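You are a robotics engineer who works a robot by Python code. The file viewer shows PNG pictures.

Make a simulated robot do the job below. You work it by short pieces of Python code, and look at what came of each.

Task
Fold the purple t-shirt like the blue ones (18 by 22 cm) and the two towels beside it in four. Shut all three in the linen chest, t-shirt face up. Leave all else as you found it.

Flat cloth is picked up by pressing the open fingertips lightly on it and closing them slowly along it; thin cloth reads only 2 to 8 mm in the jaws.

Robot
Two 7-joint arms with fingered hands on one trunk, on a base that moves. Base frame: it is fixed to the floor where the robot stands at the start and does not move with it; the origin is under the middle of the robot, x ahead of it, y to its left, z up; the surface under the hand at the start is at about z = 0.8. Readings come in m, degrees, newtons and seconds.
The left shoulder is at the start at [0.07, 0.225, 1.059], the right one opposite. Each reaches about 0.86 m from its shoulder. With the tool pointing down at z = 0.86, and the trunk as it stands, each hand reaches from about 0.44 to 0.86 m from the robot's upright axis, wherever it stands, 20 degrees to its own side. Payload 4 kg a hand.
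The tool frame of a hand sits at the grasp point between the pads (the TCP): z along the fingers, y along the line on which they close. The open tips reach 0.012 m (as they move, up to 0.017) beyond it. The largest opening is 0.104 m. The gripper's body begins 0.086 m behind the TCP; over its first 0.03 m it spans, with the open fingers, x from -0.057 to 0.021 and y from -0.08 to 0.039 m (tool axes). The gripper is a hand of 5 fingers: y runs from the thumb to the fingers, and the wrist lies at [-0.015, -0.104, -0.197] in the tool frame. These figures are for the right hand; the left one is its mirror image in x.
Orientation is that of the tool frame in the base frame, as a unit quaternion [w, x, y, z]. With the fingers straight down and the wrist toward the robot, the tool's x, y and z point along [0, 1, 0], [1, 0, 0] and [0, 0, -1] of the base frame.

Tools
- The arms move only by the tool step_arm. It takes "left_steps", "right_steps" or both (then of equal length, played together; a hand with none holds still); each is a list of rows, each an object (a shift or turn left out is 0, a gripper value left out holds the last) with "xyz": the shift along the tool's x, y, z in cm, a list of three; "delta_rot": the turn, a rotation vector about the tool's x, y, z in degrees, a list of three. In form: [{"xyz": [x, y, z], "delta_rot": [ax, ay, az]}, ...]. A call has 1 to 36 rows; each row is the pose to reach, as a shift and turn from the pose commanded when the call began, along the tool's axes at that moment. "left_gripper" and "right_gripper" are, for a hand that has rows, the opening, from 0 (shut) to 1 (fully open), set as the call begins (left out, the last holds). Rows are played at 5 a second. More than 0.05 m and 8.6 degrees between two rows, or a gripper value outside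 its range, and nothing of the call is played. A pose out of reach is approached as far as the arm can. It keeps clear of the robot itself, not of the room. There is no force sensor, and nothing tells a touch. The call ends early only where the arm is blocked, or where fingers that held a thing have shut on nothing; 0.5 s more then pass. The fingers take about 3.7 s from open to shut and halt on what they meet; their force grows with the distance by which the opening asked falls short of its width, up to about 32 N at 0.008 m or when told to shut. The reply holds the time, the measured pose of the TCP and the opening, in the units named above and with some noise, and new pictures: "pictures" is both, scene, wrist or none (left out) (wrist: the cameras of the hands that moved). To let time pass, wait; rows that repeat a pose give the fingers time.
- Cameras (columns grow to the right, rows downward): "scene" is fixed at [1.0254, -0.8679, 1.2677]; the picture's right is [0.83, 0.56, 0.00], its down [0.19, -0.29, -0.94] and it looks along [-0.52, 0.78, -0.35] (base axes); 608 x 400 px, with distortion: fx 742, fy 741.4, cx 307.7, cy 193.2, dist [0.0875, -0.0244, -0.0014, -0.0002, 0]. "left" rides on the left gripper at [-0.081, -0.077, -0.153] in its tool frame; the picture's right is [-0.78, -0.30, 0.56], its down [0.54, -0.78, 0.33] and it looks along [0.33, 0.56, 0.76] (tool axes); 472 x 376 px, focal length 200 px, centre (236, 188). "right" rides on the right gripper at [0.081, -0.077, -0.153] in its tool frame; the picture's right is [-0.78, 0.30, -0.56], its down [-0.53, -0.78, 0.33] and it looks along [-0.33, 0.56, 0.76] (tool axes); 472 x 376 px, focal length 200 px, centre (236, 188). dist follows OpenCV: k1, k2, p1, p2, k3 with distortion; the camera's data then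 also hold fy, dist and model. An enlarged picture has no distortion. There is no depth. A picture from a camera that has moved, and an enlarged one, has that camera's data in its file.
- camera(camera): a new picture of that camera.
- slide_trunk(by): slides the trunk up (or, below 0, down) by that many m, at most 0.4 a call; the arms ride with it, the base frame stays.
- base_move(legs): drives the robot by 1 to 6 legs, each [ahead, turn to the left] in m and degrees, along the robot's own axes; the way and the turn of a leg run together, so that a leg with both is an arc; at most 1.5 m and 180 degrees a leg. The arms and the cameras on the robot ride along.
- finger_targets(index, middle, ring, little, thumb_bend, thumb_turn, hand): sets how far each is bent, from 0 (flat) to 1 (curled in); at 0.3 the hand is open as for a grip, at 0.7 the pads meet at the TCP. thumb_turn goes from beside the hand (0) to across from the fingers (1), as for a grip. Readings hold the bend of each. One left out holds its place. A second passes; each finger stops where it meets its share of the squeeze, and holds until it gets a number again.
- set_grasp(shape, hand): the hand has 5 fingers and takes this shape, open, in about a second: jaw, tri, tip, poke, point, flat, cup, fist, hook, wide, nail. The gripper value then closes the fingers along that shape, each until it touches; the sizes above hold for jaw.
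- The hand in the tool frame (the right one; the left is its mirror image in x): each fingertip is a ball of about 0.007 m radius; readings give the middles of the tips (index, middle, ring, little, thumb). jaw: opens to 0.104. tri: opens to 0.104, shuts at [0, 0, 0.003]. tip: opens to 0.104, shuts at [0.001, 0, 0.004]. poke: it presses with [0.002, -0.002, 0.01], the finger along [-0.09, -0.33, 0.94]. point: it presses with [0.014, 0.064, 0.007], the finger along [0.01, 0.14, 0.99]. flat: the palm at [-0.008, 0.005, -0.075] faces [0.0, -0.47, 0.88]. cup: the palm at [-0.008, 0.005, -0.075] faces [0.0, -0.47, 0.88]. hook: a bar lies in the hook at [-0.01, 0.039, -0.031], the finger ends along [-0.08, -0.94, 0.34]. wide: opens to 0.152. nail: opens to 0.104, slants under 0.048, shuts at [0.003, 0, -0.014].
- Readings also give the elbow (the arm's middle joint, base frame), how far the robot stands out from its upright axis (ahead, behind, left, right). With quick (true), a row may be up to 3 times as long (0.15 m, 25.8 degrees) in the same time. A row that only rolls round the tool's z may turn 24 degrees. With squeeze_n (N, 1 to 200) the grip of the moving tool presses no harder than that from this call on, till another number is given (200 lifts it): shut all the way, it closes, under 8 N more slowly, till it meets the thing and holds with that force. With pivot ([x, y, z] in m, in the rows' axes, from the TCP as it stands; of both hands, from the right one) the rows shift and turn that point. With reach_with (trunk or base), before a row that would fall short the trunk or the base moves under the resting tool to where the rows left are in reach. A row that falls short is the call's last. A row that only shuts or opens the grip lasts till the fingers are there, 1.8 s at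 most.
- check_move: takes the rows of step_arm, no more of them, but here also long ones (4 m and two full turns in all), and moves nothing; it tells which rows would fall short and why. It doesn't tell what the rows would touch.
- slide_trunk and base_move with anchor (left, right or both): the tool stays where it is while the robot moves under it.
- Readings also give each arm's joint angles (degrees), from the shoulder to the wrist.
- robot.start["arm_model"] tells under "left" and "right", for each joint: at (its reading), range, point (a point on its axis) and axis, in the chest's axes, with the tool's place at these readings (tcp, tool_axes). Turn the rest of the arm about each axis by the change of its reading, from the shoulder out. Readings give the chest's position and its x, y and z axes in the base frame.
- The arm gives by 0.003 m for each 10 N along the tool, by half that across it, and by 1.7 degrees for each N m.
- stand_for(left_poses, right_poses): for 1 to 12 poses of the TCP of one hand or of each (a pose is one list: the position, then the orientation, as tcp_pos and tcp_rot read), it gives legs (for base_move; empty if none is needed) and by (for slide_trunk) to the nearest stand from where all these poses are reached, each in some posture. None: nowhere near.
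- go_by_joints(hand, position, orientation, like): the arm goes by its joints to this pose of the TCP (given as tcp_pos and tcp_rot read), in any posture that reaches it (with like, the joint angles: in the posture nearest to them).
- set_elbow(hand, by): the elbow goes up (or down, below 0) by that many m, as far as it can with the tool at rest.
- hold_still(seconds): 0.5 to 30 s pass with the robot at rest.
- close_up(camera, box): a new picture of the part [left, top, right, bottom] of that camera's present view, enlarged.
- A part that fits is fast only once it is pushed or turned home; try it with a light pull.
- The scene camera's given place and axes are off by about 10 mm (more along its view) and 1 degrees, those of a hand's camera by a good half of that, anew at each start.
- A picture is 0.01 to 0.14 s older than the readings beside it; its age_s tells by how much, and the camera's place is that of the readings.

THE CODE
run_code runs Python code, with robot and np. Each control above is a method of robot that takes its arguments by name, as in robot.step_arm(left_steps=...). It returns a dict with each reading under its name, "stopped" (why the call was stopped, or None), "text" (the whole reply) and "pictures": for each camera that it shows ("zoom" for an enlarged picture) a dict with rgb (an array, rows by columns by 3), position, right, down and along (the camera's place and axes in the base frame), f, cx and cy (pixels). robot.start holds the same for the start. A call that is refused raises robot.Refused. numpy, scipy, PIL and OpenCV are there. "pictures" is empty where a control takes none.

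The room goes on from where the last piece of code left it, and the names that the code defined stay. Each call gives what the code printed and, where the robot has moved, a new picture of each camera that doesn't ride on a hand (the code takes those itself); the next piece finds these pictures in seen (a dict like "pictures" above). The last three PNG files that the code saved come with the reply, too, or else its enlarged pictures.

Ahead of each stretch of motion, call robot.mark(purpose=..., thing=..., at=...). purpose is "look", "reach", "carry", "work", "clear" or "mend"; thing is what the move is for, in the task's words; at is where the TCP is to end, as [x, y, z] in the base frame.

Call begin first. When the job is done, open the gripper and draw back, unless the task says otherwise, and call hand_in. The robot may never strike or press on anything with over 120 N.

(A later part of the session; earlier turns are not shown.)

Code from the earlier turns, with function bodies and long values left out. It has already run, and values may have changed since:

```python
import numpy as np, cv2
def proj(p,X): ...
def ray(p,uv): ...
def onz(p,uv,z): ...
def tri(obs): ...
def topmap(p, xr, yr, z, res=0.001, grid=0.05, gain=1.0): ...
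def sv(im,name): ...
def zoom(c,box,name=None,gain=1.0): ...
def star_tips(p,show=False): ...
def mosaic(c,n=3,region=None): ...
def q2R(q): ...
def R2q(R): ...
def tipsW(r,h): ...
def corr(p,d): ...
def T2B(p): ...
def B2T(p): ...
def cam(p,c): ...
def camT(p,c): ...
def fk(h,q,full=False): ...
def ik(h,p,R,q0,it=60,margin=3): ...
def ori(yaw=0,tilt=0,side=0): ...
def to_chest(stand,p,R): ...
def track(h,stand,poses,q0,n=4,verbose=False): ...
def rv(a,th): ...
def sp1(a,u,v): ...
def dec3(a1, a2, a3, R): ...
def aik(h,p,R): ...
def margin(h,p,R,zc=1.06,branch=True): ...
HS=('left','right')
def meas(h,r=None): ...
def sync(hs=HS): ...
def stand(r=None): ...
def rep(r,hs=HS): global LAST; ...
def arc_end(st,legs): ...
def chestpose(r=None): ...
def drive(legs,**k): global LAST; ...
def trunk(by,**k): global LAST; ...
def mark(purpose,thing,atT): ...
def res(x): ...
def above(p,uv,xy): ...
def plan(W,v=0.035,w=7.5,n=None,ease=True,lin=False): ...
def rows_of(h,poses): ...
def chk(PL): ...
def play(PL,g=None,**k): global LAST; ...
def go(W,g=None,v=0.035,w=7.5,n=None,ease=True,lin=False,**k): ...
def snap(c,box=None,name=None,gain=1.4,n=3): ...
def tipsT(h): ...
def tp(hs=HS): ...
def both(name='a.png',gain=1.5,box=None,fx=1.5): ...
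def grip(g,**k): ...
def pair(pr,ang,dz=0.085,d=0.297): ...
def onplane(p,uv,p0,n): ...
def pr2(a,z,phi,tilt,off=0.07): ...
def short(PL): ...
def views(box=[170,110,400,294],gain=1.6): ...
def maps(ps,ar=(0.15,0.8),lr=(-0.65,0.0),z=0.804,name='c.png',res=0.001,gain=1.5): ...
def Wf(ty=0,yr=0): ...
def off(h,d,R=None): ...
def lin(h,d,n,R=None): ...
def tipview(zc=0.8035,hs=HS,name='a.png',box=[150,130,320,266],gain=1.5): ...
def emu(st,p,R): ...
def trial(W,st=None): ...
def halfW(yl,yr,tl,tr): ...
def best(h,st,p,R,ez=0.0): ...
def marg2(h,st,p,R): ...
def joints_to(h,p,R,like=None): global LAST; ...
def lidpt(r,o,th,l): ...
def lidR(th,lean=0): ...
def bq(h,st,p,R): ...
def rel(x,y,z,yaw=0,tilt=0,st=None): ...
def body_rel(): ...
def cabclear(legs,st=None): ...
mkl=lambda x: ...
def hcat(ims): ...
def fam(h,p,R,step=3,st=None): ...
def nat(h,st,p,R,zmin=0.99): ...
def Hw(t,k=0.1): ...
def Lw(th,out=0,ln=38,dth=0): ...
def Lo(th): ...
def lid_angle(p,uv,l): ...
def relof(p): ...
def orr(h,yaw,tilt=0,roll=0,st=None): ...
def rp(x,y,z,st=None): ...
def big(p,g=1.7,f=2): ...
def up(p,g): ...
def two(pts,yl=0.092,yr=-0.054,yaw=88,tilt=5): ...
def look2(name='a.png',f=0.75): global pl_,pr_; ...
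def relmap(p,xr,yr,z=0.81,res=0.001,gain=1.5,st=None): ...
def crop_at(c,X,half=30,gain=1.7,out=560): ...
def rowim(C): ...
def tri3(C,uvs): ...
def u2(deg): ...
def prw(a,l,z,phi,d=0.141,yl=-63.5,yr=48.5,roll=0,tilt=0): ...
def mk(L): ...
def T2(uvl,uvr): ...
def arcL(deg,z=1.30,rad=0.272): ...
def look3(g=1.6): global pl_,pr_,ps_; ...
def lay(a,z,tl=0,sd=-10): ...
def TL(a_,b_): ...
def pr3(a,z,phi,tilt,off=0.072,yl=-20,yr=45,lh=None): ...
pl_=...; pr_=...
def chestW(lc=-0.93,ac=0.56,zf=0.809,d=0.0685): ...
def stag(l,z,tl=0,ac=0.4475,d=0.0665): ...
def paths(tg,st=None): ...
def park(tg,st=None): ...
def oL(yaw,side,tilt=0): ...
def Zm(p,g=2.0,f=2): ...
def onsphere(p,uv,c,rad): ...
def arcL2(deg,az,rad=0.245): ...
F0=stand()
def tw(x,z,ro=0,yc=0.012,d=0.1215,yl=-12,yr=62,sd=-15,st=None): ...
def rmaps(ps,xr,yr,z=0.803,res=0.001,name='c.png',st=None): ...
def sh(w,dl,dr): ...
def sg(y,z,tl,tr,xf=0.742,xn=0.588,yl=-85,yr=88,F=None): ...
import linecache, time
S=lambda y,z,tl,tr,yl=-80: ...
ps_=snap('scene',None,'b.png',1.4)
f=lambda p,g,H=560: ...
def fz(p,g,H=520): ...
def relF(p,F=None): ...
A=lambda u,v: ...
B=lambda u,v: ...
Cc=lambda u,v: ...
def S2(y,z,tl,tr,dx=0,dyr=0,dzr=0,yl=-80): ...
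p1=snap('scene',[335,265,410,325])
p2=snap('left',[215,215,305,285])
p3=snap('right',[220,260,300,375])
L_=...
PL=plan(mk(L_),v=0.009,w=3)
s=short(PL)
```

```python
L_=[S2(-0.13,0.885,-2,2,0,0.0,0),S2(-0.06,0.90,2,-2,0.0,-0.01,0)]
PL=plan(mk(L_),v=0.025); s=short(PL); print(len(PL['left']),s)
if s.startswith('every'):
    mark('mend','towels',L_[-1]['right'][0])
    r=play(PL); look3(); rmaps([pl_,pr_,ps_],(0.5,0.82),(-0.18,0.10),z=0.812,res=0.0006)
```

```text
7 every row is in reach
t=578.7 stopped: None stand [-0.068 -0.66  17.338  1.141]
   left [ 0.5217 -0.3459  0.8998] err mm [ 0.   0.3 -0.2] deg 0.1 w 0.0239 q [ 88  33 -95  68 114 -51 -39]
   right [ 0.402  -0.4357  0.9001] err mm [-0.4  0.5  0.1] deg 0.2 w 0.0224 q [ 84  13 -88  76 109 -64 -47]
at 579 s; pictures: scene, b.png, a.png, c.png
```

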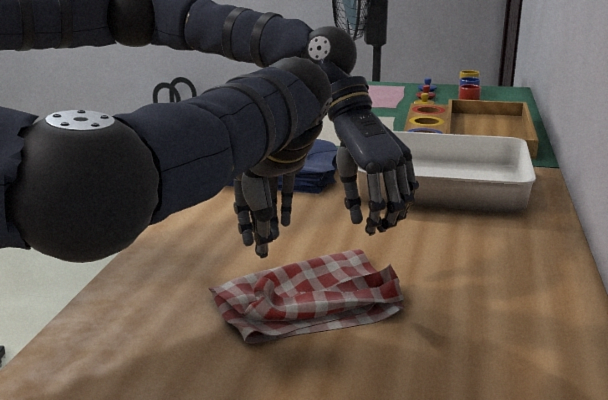

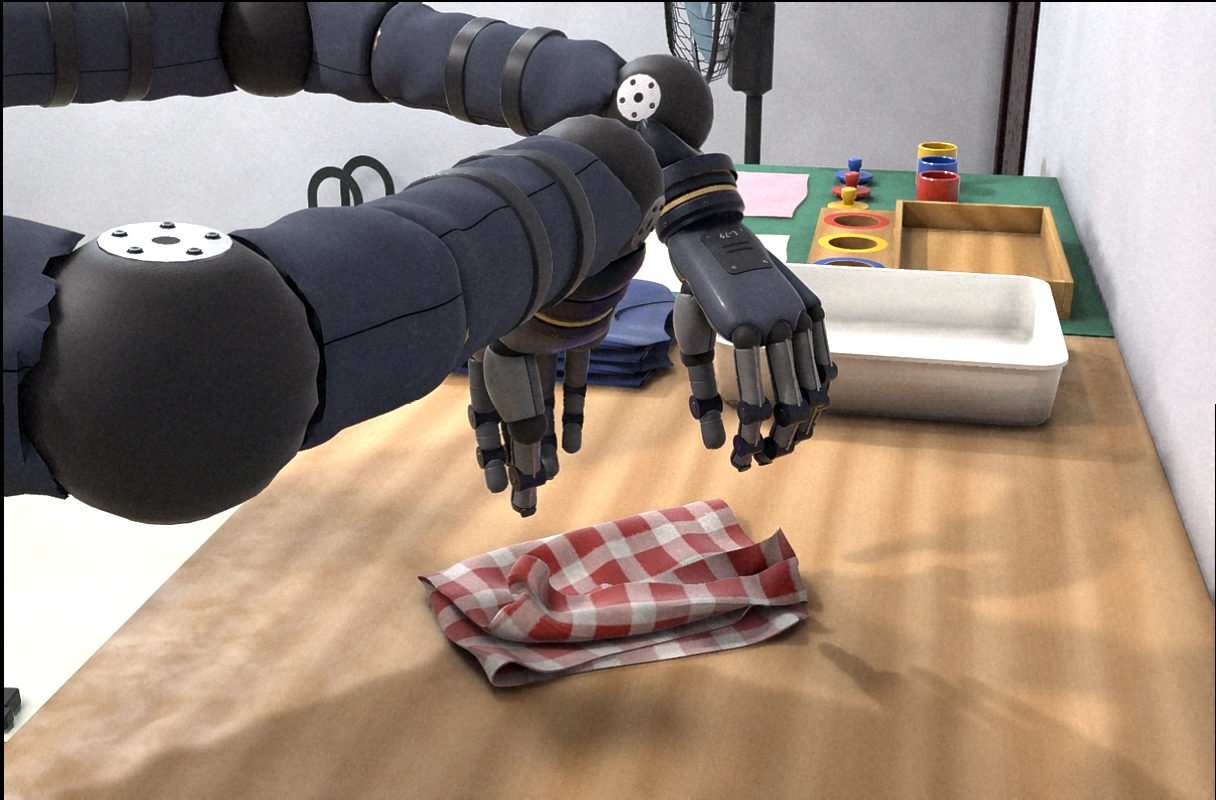

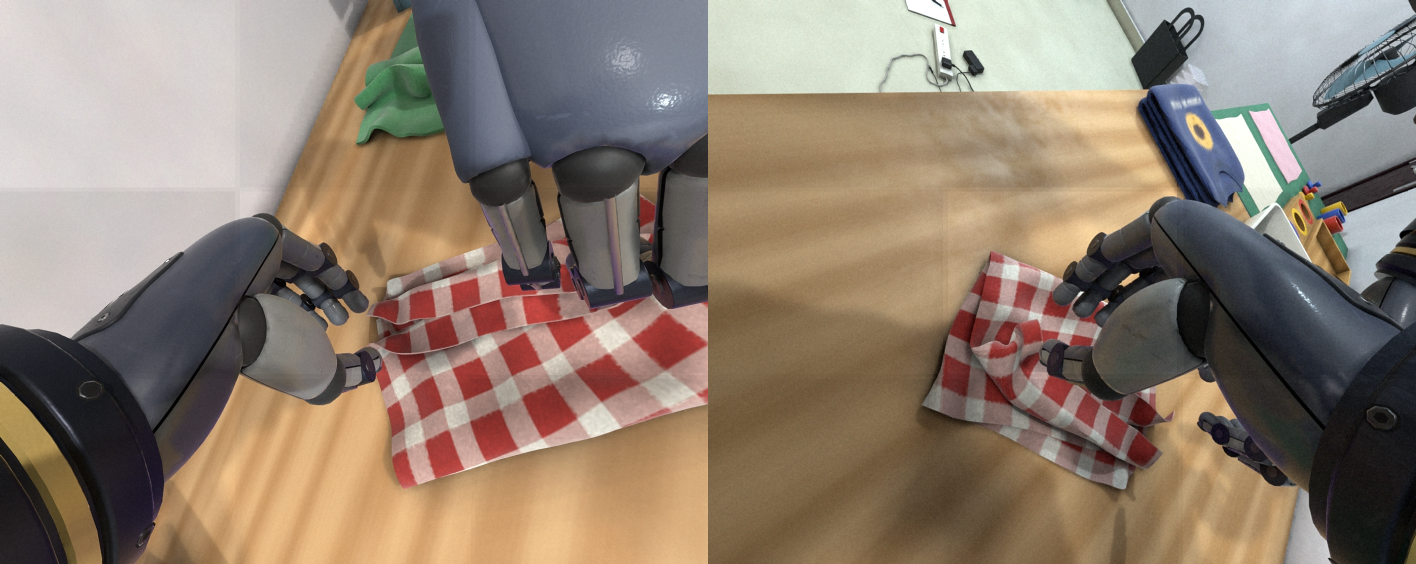

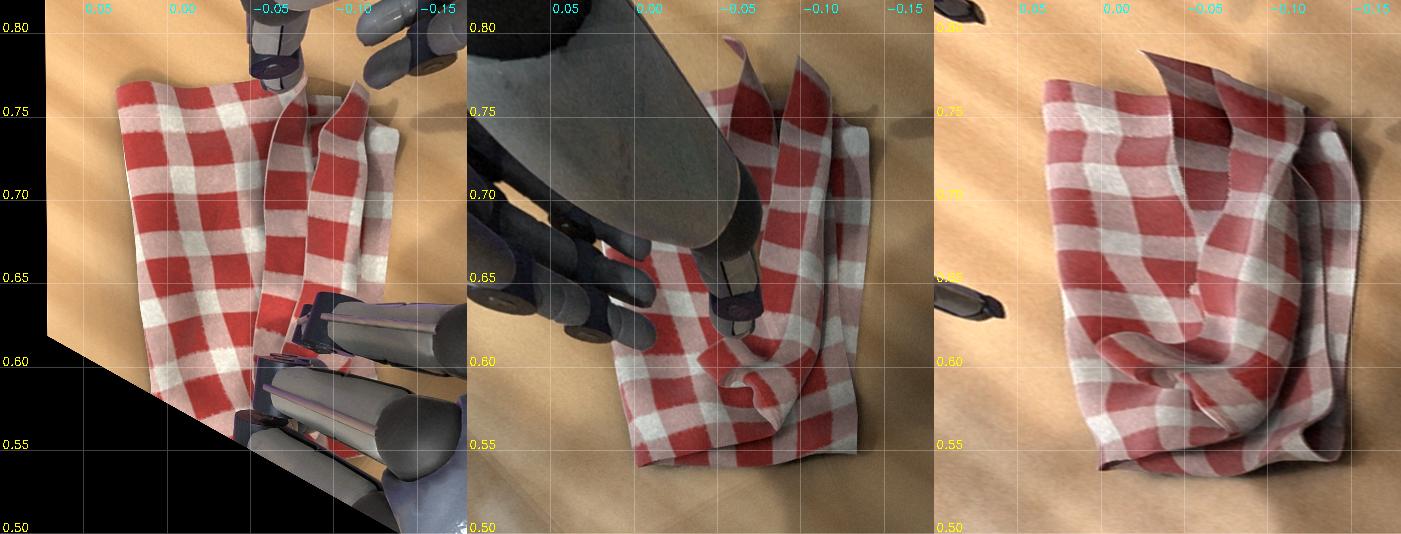

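```python
p1=snap('scene',[200,240,420,350]); p3=snap('right',[140,160,260,290]); p2=snap('left',[235,165,355,275]); p4=snap('right',[250,240,330,335])
sv(fz(p1,2.0,800),'a.png'); sv(np.hstack([fz(p3,2.4,600),fz(p2,1.7,600)]),'b.png'); sv(fz(p4,2.4,500),'c.png')
```

```text
at 579 s; pictures: a.png, b.png, c.png
```

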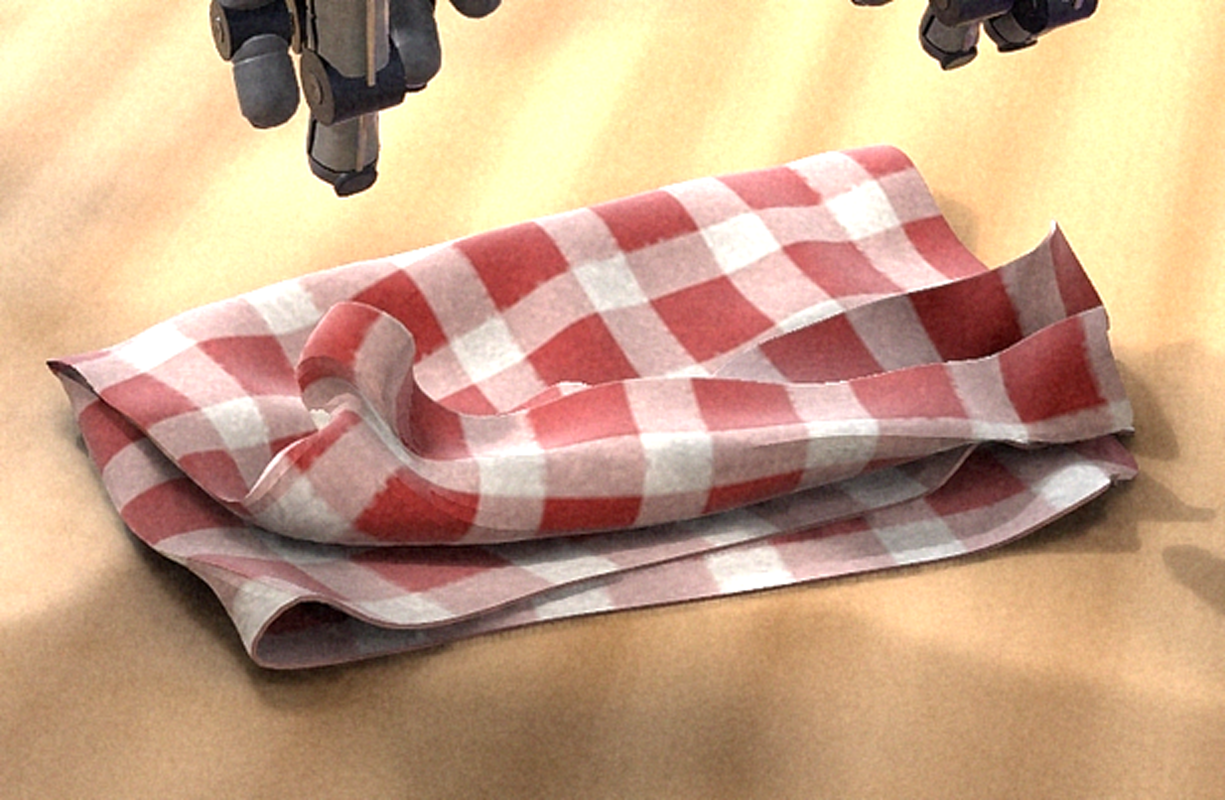

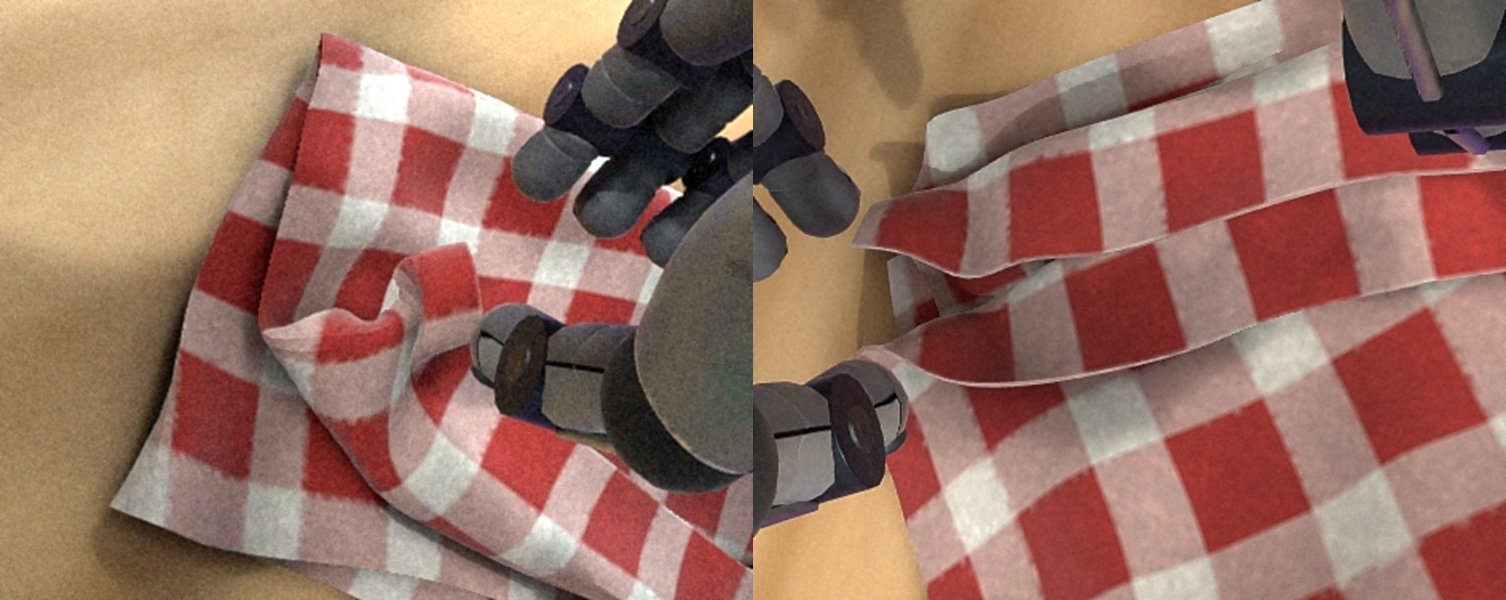

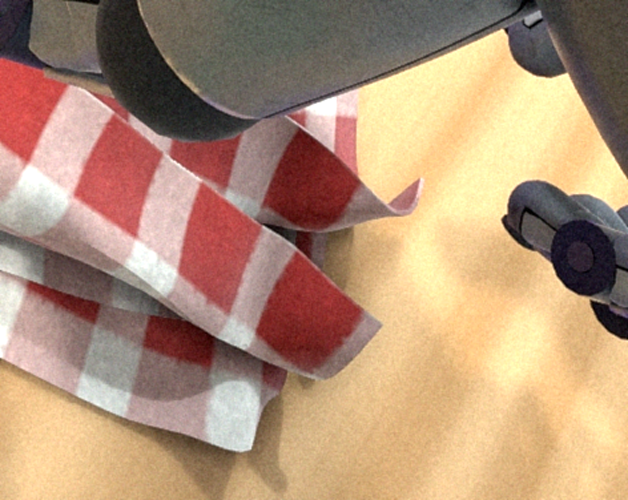

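```python
k1=p1['rgb'].shape[0]/800; k2=p2['rgb'].shape[0]/600; k3=p3['rgb'].shape[0]/600; k4=p4['rgb'].shape[0]/500
A=lambda u,v:(p1,np.array([u,v])*k1); B=lambda u,v:(p2,np.array([u-753,v])*k2); Cc=lambda u,v:(p3,np.array([u,v])*k3); D=lambda u,v:(p4,np.array([u,v])*k4)
for nm,o in [('near corner top',[A(345,303),Cc(440,248)]),('near bend',[A(245,503),Cc(263,333)]),('fold near',[A(48,362),Cc(322,33)]),('end near',[A(262,660),Cc(112,508)]),
  ('outer far corner',[A(1055,221),B(862,348),D(421,178)]),('inner far corner',[A(1102,307),B(852,245),D(381,325)]),('inner far crease',[A(1133,430),D(325,378)]),
  ('outer edge x~.73',[A(908,293),B(1015,386)]),('outer edge x~.70',[A(835,322),B(1087,374)]),('outer edge x~.68',[A(757,348),B(1190,347)]),
  ('inner edge1',[A(948,362),B(1018,265)]),('inner edge2',[A(848,380),B(1103,252)]),('inner edge3',[A(690,378),B(1262,202)])]:
    X,e=tri(o); print(nm,relF(X).round(3),np.round(e,4))
```

```text
near corner top [ 0.589 -0.056  0.843] [0.0032 0.0032]
near bend [ 0.56  -0.087  0.817] [0.0011 0.0011]
fold near [ 0.539 -0.003  0.814] [0.0011 0.0011]
end near [ 0.548 -0.133  0.808] [0.001 0.001]
outer far corner [ 0.76  -0.07   0.841] [0.0036 0.0035 0.0051]
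inner far corner [ 0.76  -0.102  0.833] [0.0012 0.0005 0.0013]
inner far crease [ 0.762 -0.118  0.812] [0.0037 0.0037]
outer edge x~.73 [ 0.732 -0.059  0.821] [0.0002 0.0002]
outer edge x~.70 [ 0.715 -0.058  0.816] [0.0016 0.0016]
outer edge x~.68 [ 0.693 -0.058  0.813] [0.0003 0.0003]
inner edge1 [ 0.726 -0.088  0.818] [0.0011 0.0011]
inner edge2 [ 0.705 -0.084  0.816] [0.0005 0.0005]
inner edge3 [ 0.667 -0.08   0.822] [0.0008 0.0008]
at 579 s; pictures: none, as the robot has not moved
```

```python
def LR(l,r_,yl=-80,yr=88): return {'left':(rp(l[0],l[1],l[2],F0),ori(F0[2]+yl,l[3])),'right':(rp(r_[0],r_[1],r_[2],F0),ori(F0[2]+yr,r_[3]))}
L_=[LR((0.745,-0.025,0.865,12),(0.59,-0.06,0.87,0)),LR((0.747,-0.025,0.824,18),(0.59,-0.058,0.836,0))]
PL=plan(mk(L_),v=0.015); s=short(PL); print(len(PL['left']),s)
if s.startswith('every'):
    mark('mend','towels',L_[-1]['right'][0])
    r=play(PL,{'left':0.05,'right':0.33}); tp(); both('a.png'); p1=snap('scene',[200,220,420,350]); sv(fz(p1,2.0,600),'b.png')
```

```text
8 every row is in reach
t=580.7 stopped: None stand [-0.068 -0.66  17.342  1.141]
   left [ 0.514  -0.3089  0.8247] err mm [-0.2  0.4  0.7] deg 0.4 w 0.0057 q [ 69  40 -82  64 128 -43 -67]
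   right [ 0.4009 -0.4229  0.8359] err mm [ 0.  -0.1 -0.1] deg 0.1 w 0.0338 q [ 77  11 -89  71 107 -59 -53]
     left tips z [0.8243 0.8241 0.8273 0.8398 0.8193] y [ 0.01    0.0112  0.0093  0.012  -0.0107] [0.68, 0.68, 0.68, 0.68, 0.68, 1.0]
     right tips z [0.8319 0.8314 0.8357 0.8485 0.8327] y [ 0.0238  0.0239  0.025   0.0267 -0.0255] [0.56, 0.57, 0.57, 0.57, 0.56, 1.0]
at 581 s; pictures: scene, a.png, b.png
```

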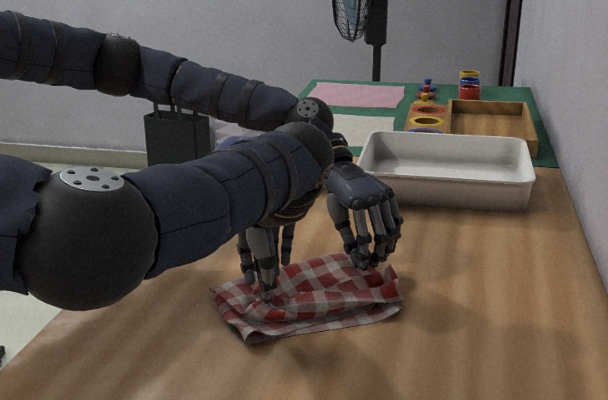

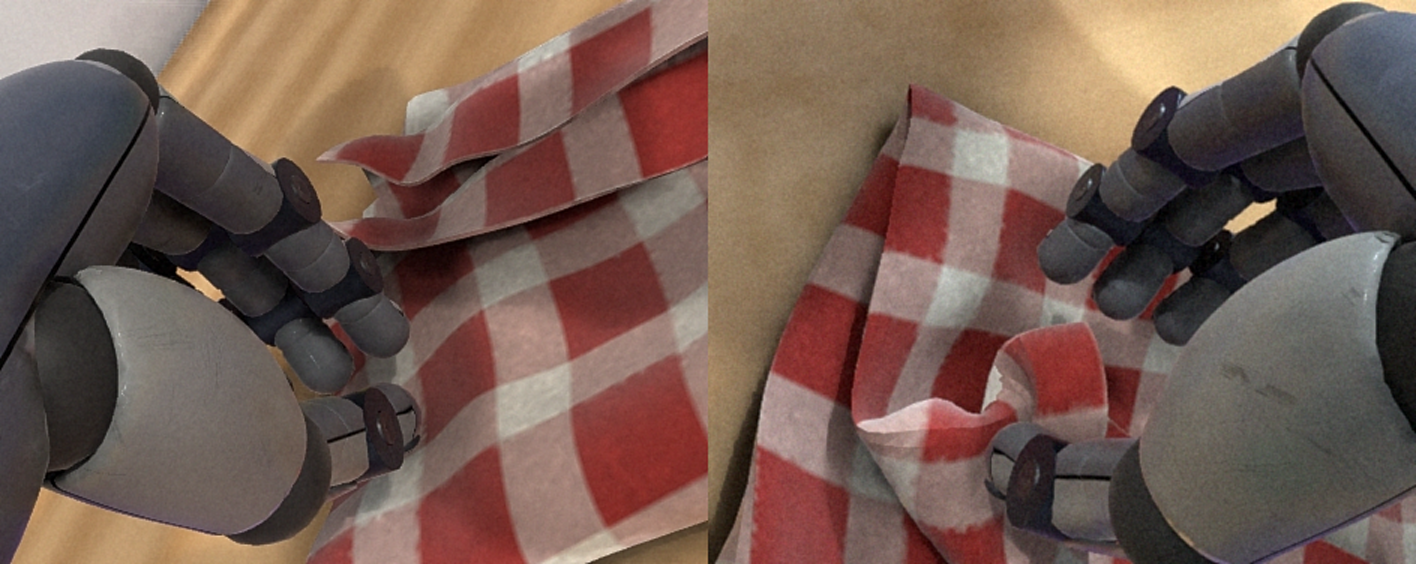

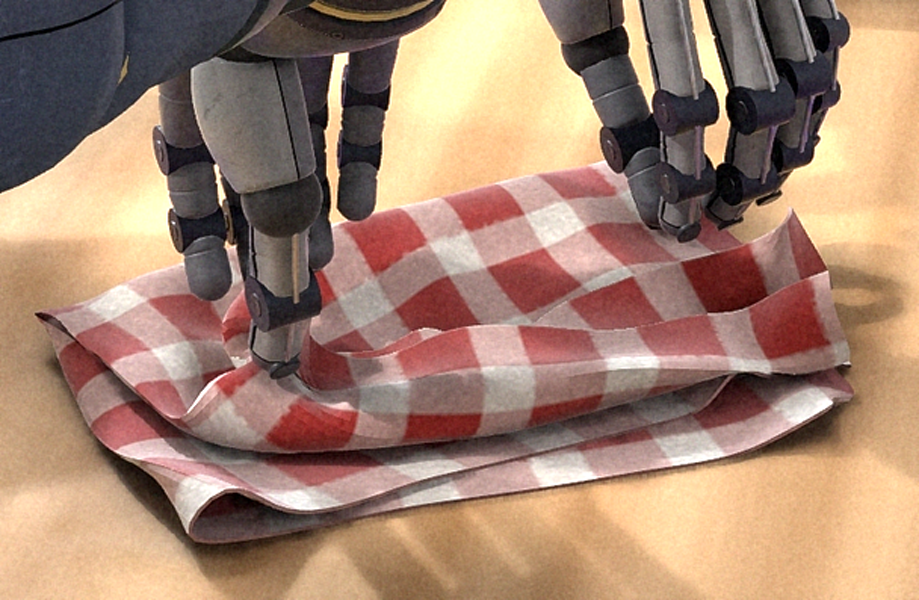

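```python
r=grip({'right':0}); tp(['right'])
L_=[LR((0.747,-0.055,0.826,16),(0.582,-0.08,0.848,0)),LR((0.747,-0.095,0.825,14),(0.57,-0.108,0.843,3)),LR((0.747,-0.135,0.823,12),(0.562,-0.128,0.83,6))]
PL=plan(mk(L_),v=0.012); s=short(PL); print(len(PL['left']),s)
if s.startswith('every'):
    r=play(PL); look2('a.png'); p1=snap('scene',[200,220,420,350]); sv(fz(p1,2.0,600),'b.png')
```

```text
t=582.9 stopped: None stand [-0.068 -0.66  17.342  1.141]
   right [ 0.4011 -0.4226  0.836 ] err mm [0.2 0.2 0. ] deg 0.3 w 0.0 q [ 77  11 -89  71 107 -60 -53]
     right tips z [0.8324 0.833  0.8344 0.8481 0.8334] y [ 0.0028 -0.0033  0.      0.0018 -0.0068] [0.69, 0.73, 0.72, 0.72, 0.71, 1.0]
11 every row is in reach
t=585.8 stopped: None stand [-0.068 -0.66  17.342  1.141]
   left [ 0.5742 -0.4011  0.8228] err mm [-0.2  0.2 -0.2] deg 0.3 w 0.0057 q [ 75  22 -89  53 121 -41 -55]
   right [ 0.4161 -0.4968  0.8303] err mm [ 0.3 -0.1  0.3] deg 0.2 w 0.0 q [ 72  25 -85  80 111 -59 -61]
at 586 s; pictures: scene, a.png, b.png
```

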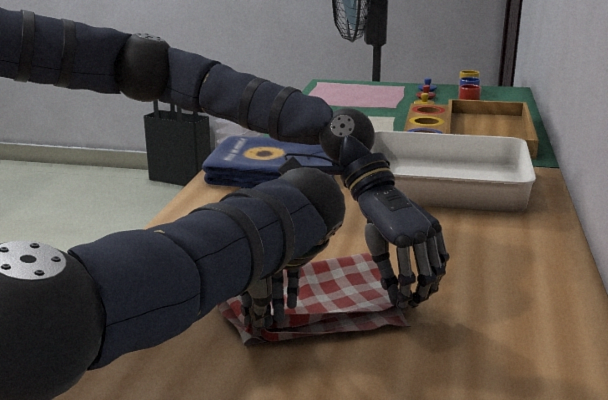

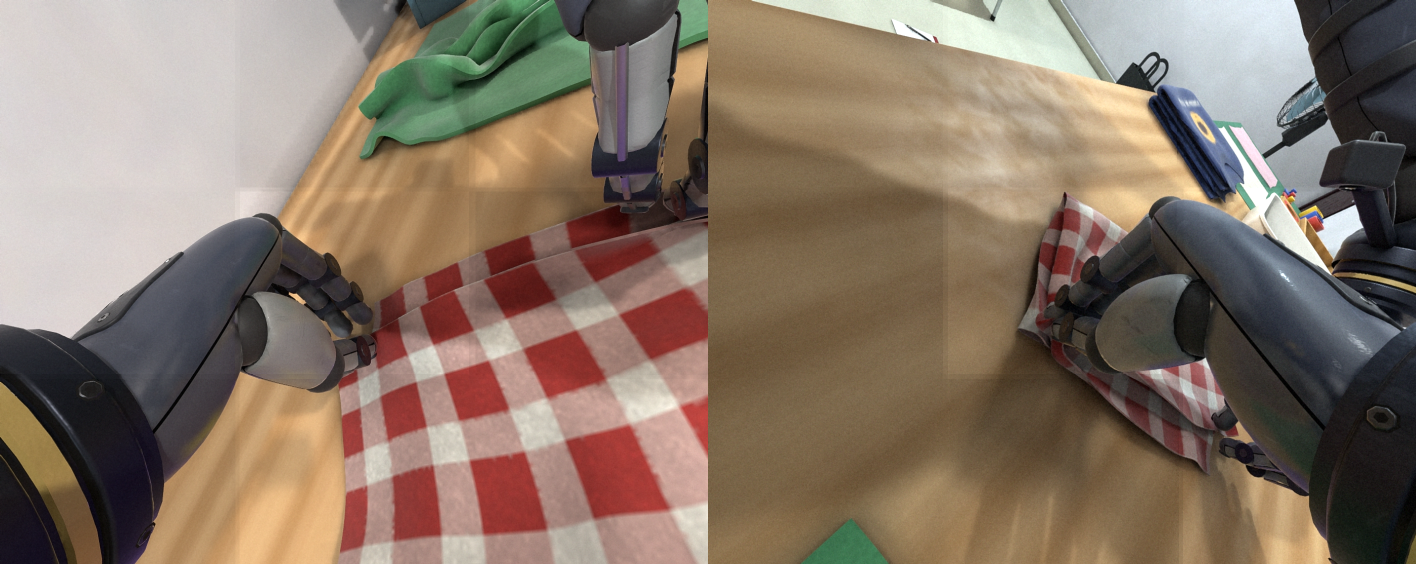

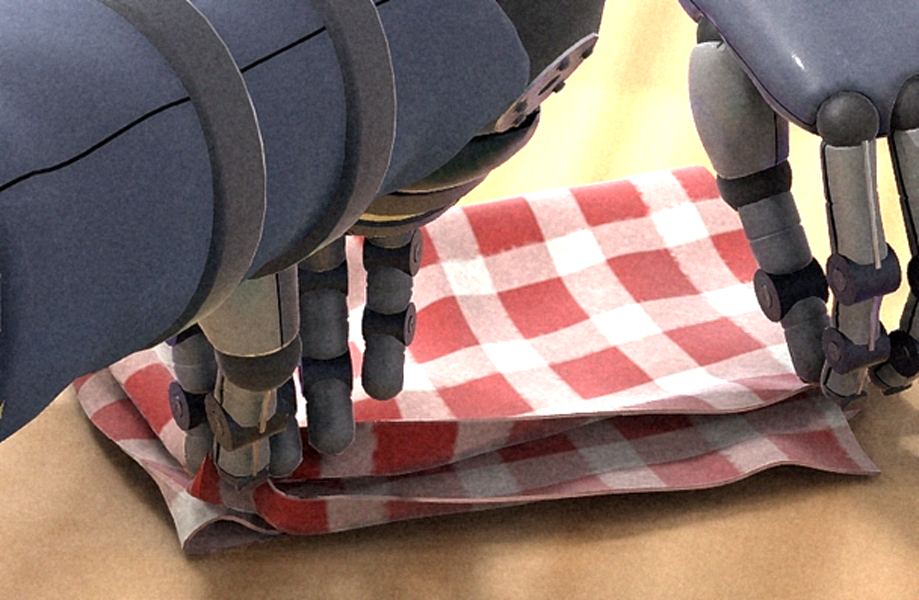

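```python
L_=[LR((0.747,-0.152,0.823,11),(0.559,-0.136,0.826,6)),LR((0.747,-0.175,0.826,10),(0.556,-0.155,0.828,5)),LR((0.745,-0.18,0.86,8),(0.56,-0.165,0.86,3))]
PL=plan(mk(L_),v=0.009); L2=[LR((0.735,-0.10,0.905,3),(0.585,-0.12,0.905,-2))]
s=short(PL); print(len(PL['left']),s)
if s.startswith('every'):
    mark('clear','towels',L2[-1]['right'][0])
    r=play(PL,{'right':0.22}); r=go(mk(L2),{'left':0.4,'right':0.4},v=0.025)
    look2('a.png'); ps_=snap('scene'); p1=snap('scene',[200,240,430,360]); sv(fz(p1,1.8,700),'b.png'); rmaps([pl_,pr_,ps_],(0.5,0.82),(-0.2,0.08),z=0.81,res=0.0006)
```

```text
10 every row is in reach
t=588.2 stopped: None stand [-0.068 -0.66  17.342  1.141]
   left [ 0.5976 -0.4398  0.8602] err mm [0.2 0.2 0.2] deg 0.2 w 0.0057 q [ 82  14 -93  47 119 -44 -47]
   right [ 0.4343 -0.5285  0.8601] err mm [-0.1  0.3  0.1] deg 0.2 w 0.0224 q [ 76  29 -85  83 112 -63 -60]
t=589.9 stopped: None stand [-0.068 -0.66  17.338  1.141]
   left [ 0.5447 -0.3786  0.9047] err mm [-0.5 -0.  -0.3] deg 0.1 w 0.0414 q [ 90  28 -98  64 118 -49 -39]
   right [ 0.4303 -0.4774  0.9048] err mm [-0.4  0.  -0.2] deg 0.3 w 0.0395 q [ 84  19 -87  77 111 -66 -52]
at 590 s; pictures: scene, a.png, b.png, c.png
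```

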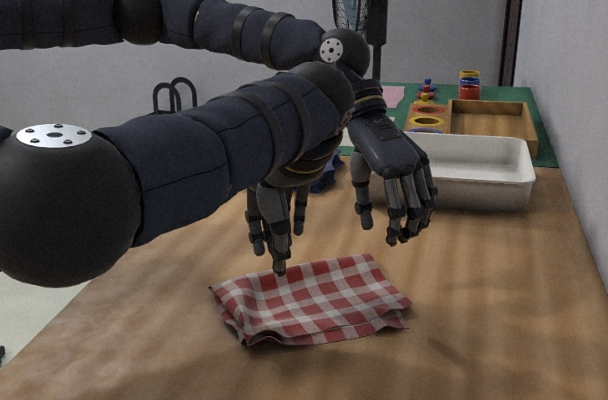

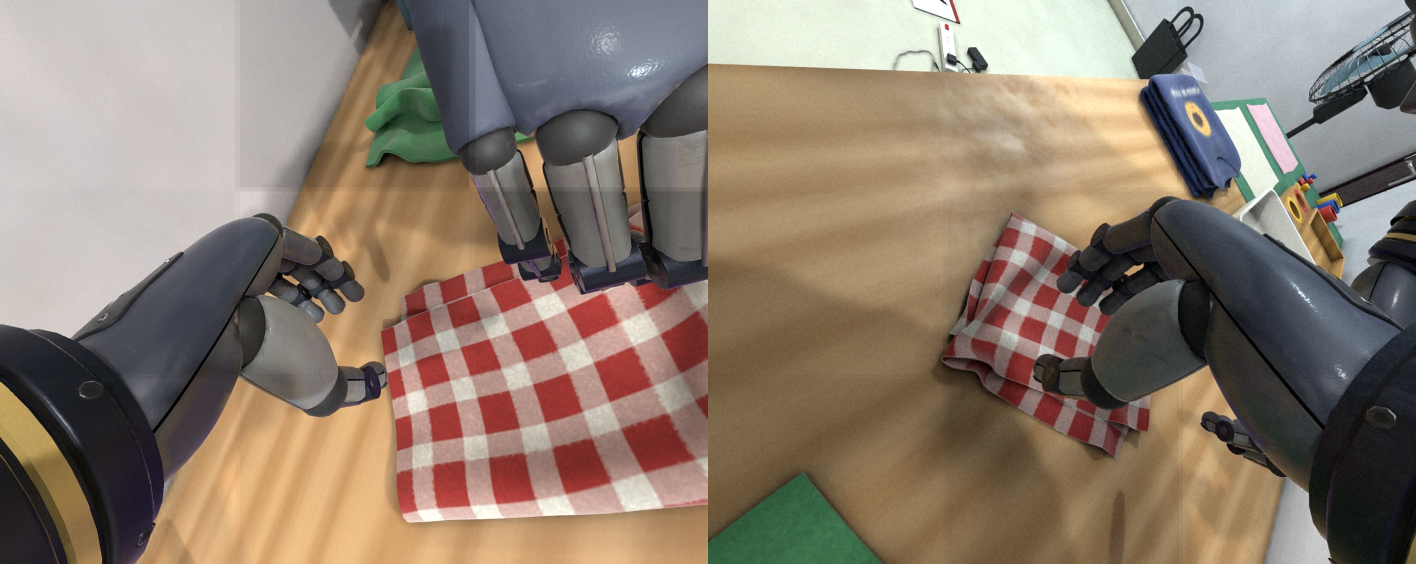

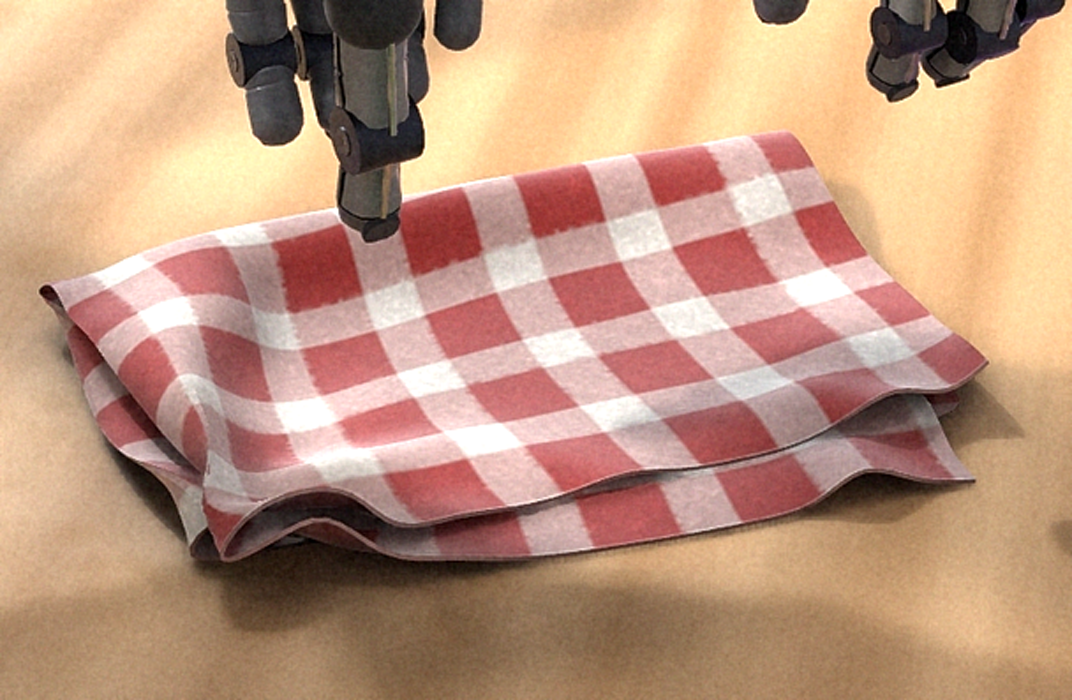

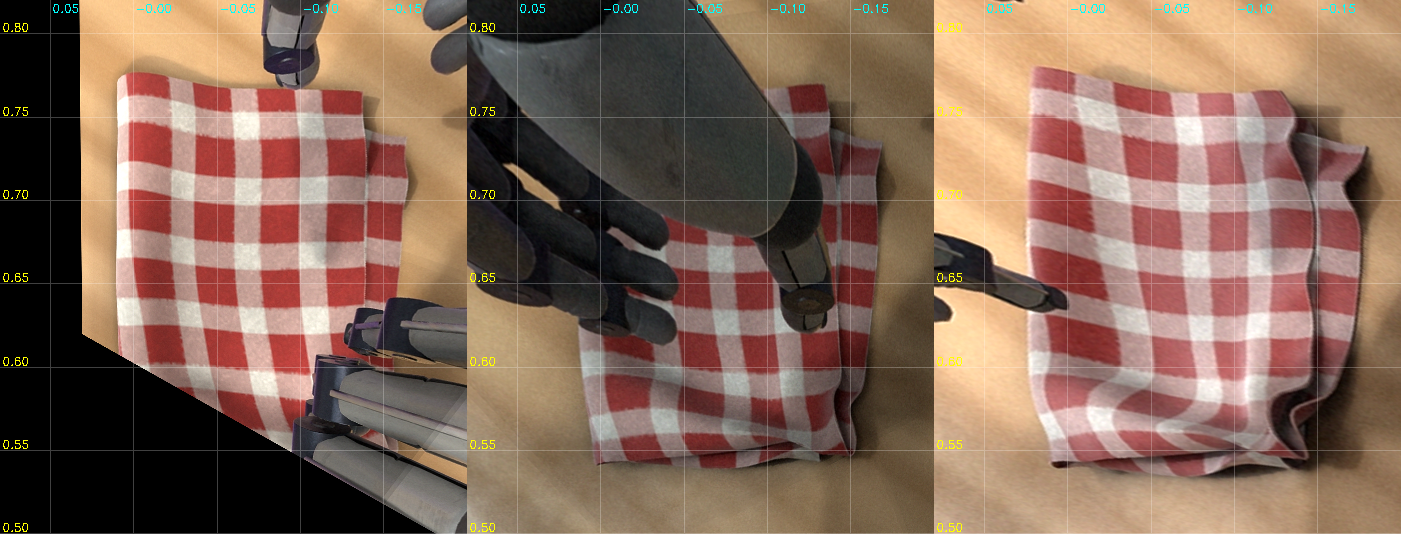

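```python
ks=sorted([k for k in linecache.cache if k.startswith('code')],key=lambda s:int(s[4:]))
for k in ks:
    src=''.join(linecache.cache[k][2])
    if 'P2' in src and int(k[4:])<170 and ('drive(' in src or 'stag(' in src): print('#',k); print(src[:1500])
print(P2)
```

```text
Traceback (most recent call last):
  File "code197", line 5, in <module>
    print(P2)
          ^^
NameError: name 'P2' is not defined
at 590 s; pictures: none, as the robot has not moved
```

```python
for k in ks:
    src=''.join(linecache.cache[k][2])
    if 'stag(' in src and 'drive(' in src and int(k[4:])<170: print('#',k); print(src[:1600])
P2=(0.04,-0.778,-34.5)
s0=stand()
w=LR((0.733,-0.008,0.812,8),(0.578,-0.012,0.812,-6))
print([marg2(h,s0,*w[h]) for h in HS])
def CT(l,z,tl=0,ac=0.558,d=0.0775,yl=-80,yr=88): return {'left':(np.array([ac+d,l,z]),ori(yl,-tl)),'right':(np.array([ac-d,l,z]),ori(yr,tl))}
key=[CT(-0.97,1.12),CT(-0.99,1.0),CT(-1.07,0.93),CT(-1.135,0.855),CT(-1.16,0.86),CT(-1.1,1.05)]
for st in [P2+(1.18,),P2+(1.14,),(0.02,-0.76,-36,1.18),(0.0,-0.74,-36,1.18),(0.04,-0.778,-40,1.18),(0.04,-0.74,-36,1.18)]:
    print(st,[[marg2(h,st,*w[h]) for w in key] for h in HS])
```

```text
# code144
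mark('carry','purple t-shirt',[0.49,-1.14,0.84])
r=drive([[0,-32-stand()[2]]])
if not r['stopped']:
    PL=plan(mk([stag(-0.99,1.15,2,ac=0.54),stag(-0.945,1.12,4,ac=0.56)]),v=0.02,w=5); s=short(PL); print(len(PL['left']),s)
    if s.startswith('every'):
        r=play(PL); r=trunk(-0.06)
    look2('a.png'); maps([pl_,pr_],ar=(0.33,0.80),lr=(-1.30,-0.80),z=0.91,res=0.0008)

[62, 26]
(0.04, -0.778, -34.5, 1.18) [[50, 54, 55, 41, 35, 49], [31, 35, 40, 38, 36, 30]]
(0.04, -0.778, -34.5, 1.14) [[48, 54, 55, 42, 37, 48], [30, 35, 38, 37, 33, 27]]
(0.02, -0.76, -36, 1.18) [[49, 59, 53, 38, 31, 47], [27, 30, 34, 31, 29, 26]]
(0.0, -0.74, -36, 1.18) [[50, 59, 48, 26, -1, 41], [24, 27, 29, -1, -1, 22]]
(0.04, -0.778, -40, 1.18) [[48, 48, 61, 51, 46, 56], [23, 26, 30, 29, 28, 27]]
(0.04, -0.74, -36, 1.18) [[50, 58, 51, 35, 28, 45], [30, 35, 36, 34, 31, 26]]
at 590 s; pictures: none, as the robot has not moved
```

```python
L_=[LR((0.733,-0.03,0.885,6),(0.58,-0.04,0.885,-5)),LR((0.733,-0.008,0.838,8),(0.578,-0.014,0.838,-6))]
PL=plan(mk(L_),v=0.025); s=short(PL); print(len(PL['left']),s)
if s.startswith('every'):
    mark('reach','towels',rp(0.578,-0.012,0.812,F0))
    r=play(PL,{'left':0.33,'right':0.33}); tp(); tipview(0.808); p1=snap('scene',[190,200,420,350]); sv(fz(p1,1.8,600),'b.png')
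```

```text
8 every row is in reach
t=591.9 stopped: None stand [-0.068 -0.66  17.342  1.141]
   left [ 0.4927 -0.3027  0.8378] err mm [-0.4 -0.  -0.2] deg 0.2 w 0.0346 q [ 79  42 -93  70 122 -44 -54]
   right [ 0.3663 -0.3921  0.8379] err mm [-0.4  0.5 -0.1] deg 0.3 w 0.035 q [ 80   4 -94  71 103 -59 -43]
     left tips z [0.8376 0.8378 0.8417 0.8533 0.8312] y [ 0.0246  0.0239  0.0253  0.0269 -0.0245] [0.57, 0.57, 0.57, 0.57, 0.57, 1.0]
     right tips z [0.8308 0.832  0.8352 0.8473 0.8369] y [ 0.024   0.024   0.0247  0.0278 -0.0248] [0.57, 0.57, 0.57, 0.56, 0.56, 1.0]
at 592 s; pictures: scene, a.png, b.png
```

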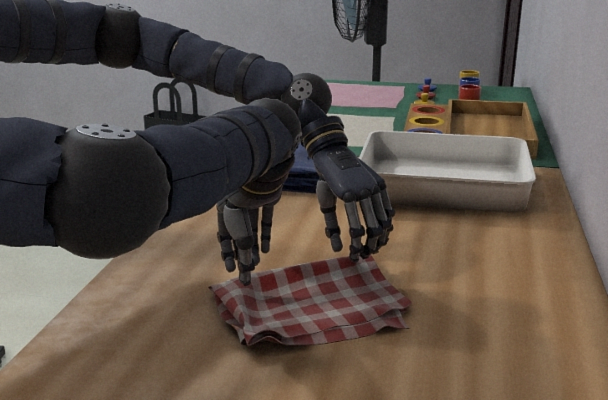

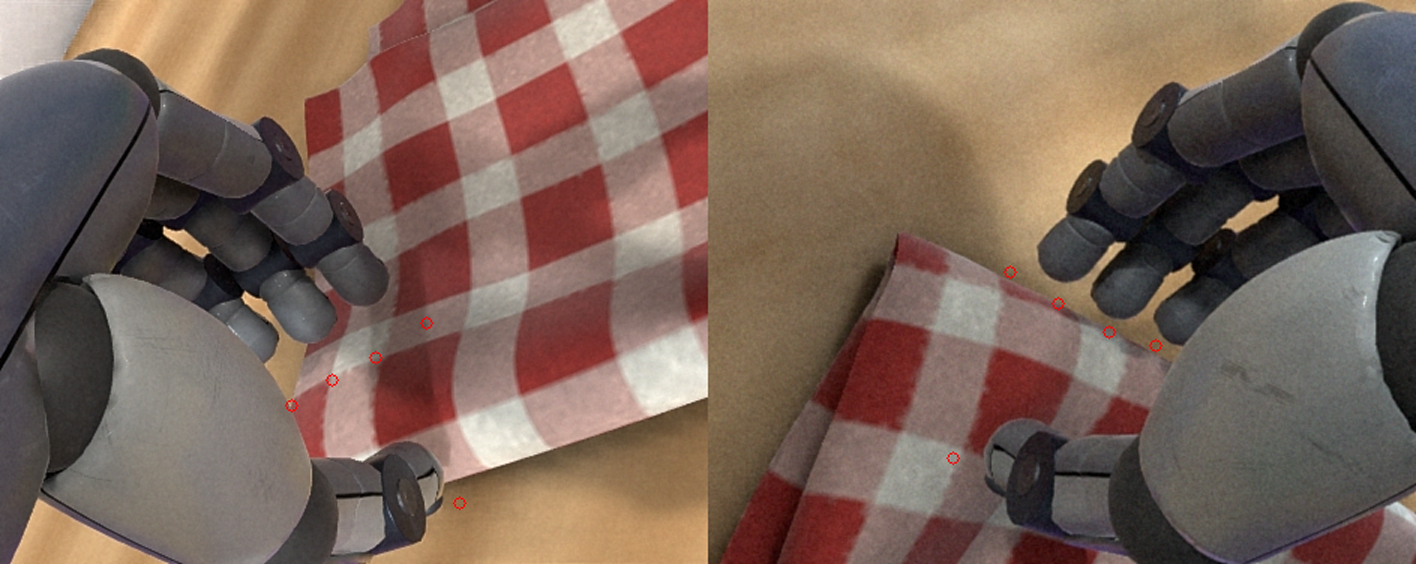

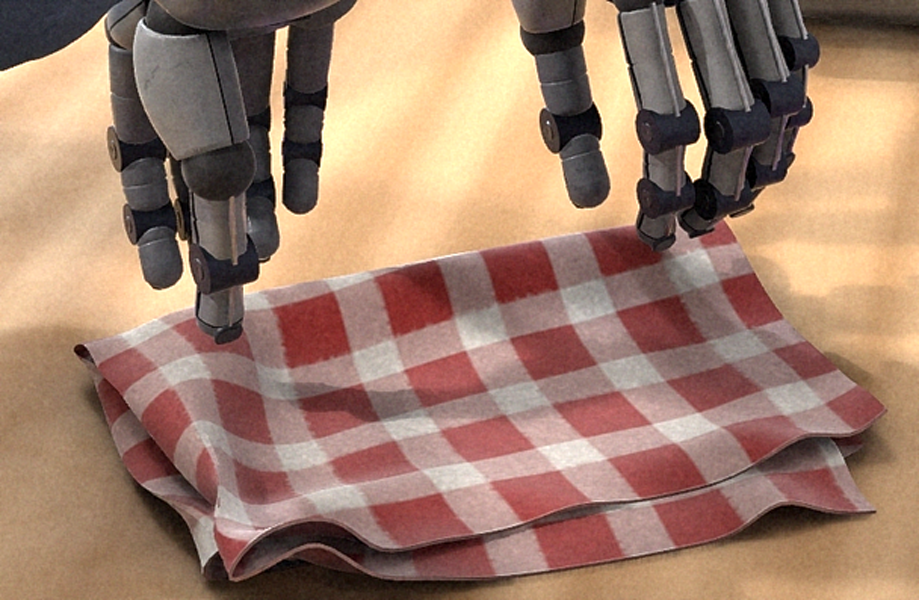

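```python
r=go(mk([LR((0.733,-0.009,0.812,8),(0.578,-0.010,0.812,-6))]),n=3); tp()
r=grip({'left':0,'right':0}); tp()
mark('carry','towels',[0.48,-1.135,0.855])
r=go(mk([LR((0.733,-0.014,0.84,6),(0.578,-0.015,0.84,-5)),LR((0.733,-0.04,0.90,3),(0.578,-0.04,0.90,-3))]),v=0.018)
look2('a.png'); p1=snap('scene',[190,170,430,360]); sv(fz(p1,1.8,700),'b.png')
```

```text
t=593.0 stopped: None stand [-0.069 -0.661 17.346  1.141]
   left [ 0.4934 -0.3033  0.8155] err mm [-0.3  0.2  3.5] deg 0.2 w 0.035 q [ 76  40 -92  68 122 -43 -56]
   right [ 0.364  -0.3884  0.8141] err mm [-0.6  0.8  2.1] deg 0.4 w 0.035 q [ 78   3 -94  69 102 -57 -45]
     left tips z [0.8153 0.8155 0.8194 0.8311 0.8089] y [ 0.0246  0.0239  0.0253  0.0269 -0.0245] [0.57, 0.57, 0.57, 0.57, 0.56, 1.0]
     right tips z [0.8071 0.8083 0.8115 0.8236 0.8131] y [ 0.024   0.024   0.0247  0.0278 -0.0248] [0.57, 0.57, 0.57, 0.56, 0.56, 1.0]
t=595.5 stopped: None stand [-0.069 -0.661 17.338  1.141]
   left [ 0.4937 -0.3044  0.8161] err mm [-0.1 -0.9  4.1] deg 0.3 w 0.0 q [ 76  40 -92  68 122 -43 -56]
   right [ 0.3645 -0.3883  0.8137] err mm [-0.   0.9  1.7] deg 0.3 w 0.0 q [ 78   3 -94  69 102 -57 -45]
     left tips z [0.8118 0.8121 0.8157 0.8286 0.8118] y [ 0.0034  0.0064  0.0009  0.0015 -0.0115] [0.7, 0.7, 0.72, 0.72, 0.69, 1.0]
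     right tips z [0.809  0.8103 0.8128 0.8252 0.8128] y [ 0.0035  0.0066  0.0017  0.0008 -0.0095] [0.7, 0.71, 0.71, 0.72, 0.67, 1.0]
t=597.4 stopped: None stand [-0.068 -0.66  17.342  1.141]
   left [ 0.5098 -0.33    0.9005] err mm [-0.9 -0.5  0.5] deg 0.1 w 0.0 q [ 89  37 -97  70 117 -49 -41]
   right [ 0.3809 -0.4139  0.9007] err mm [-0.1  0.4  0.7] deg 0.3 w 0.0 q [ 85  10 -89  77 107 -63 -43]
at 598 s; pictures: scene, a.png, b.png
```

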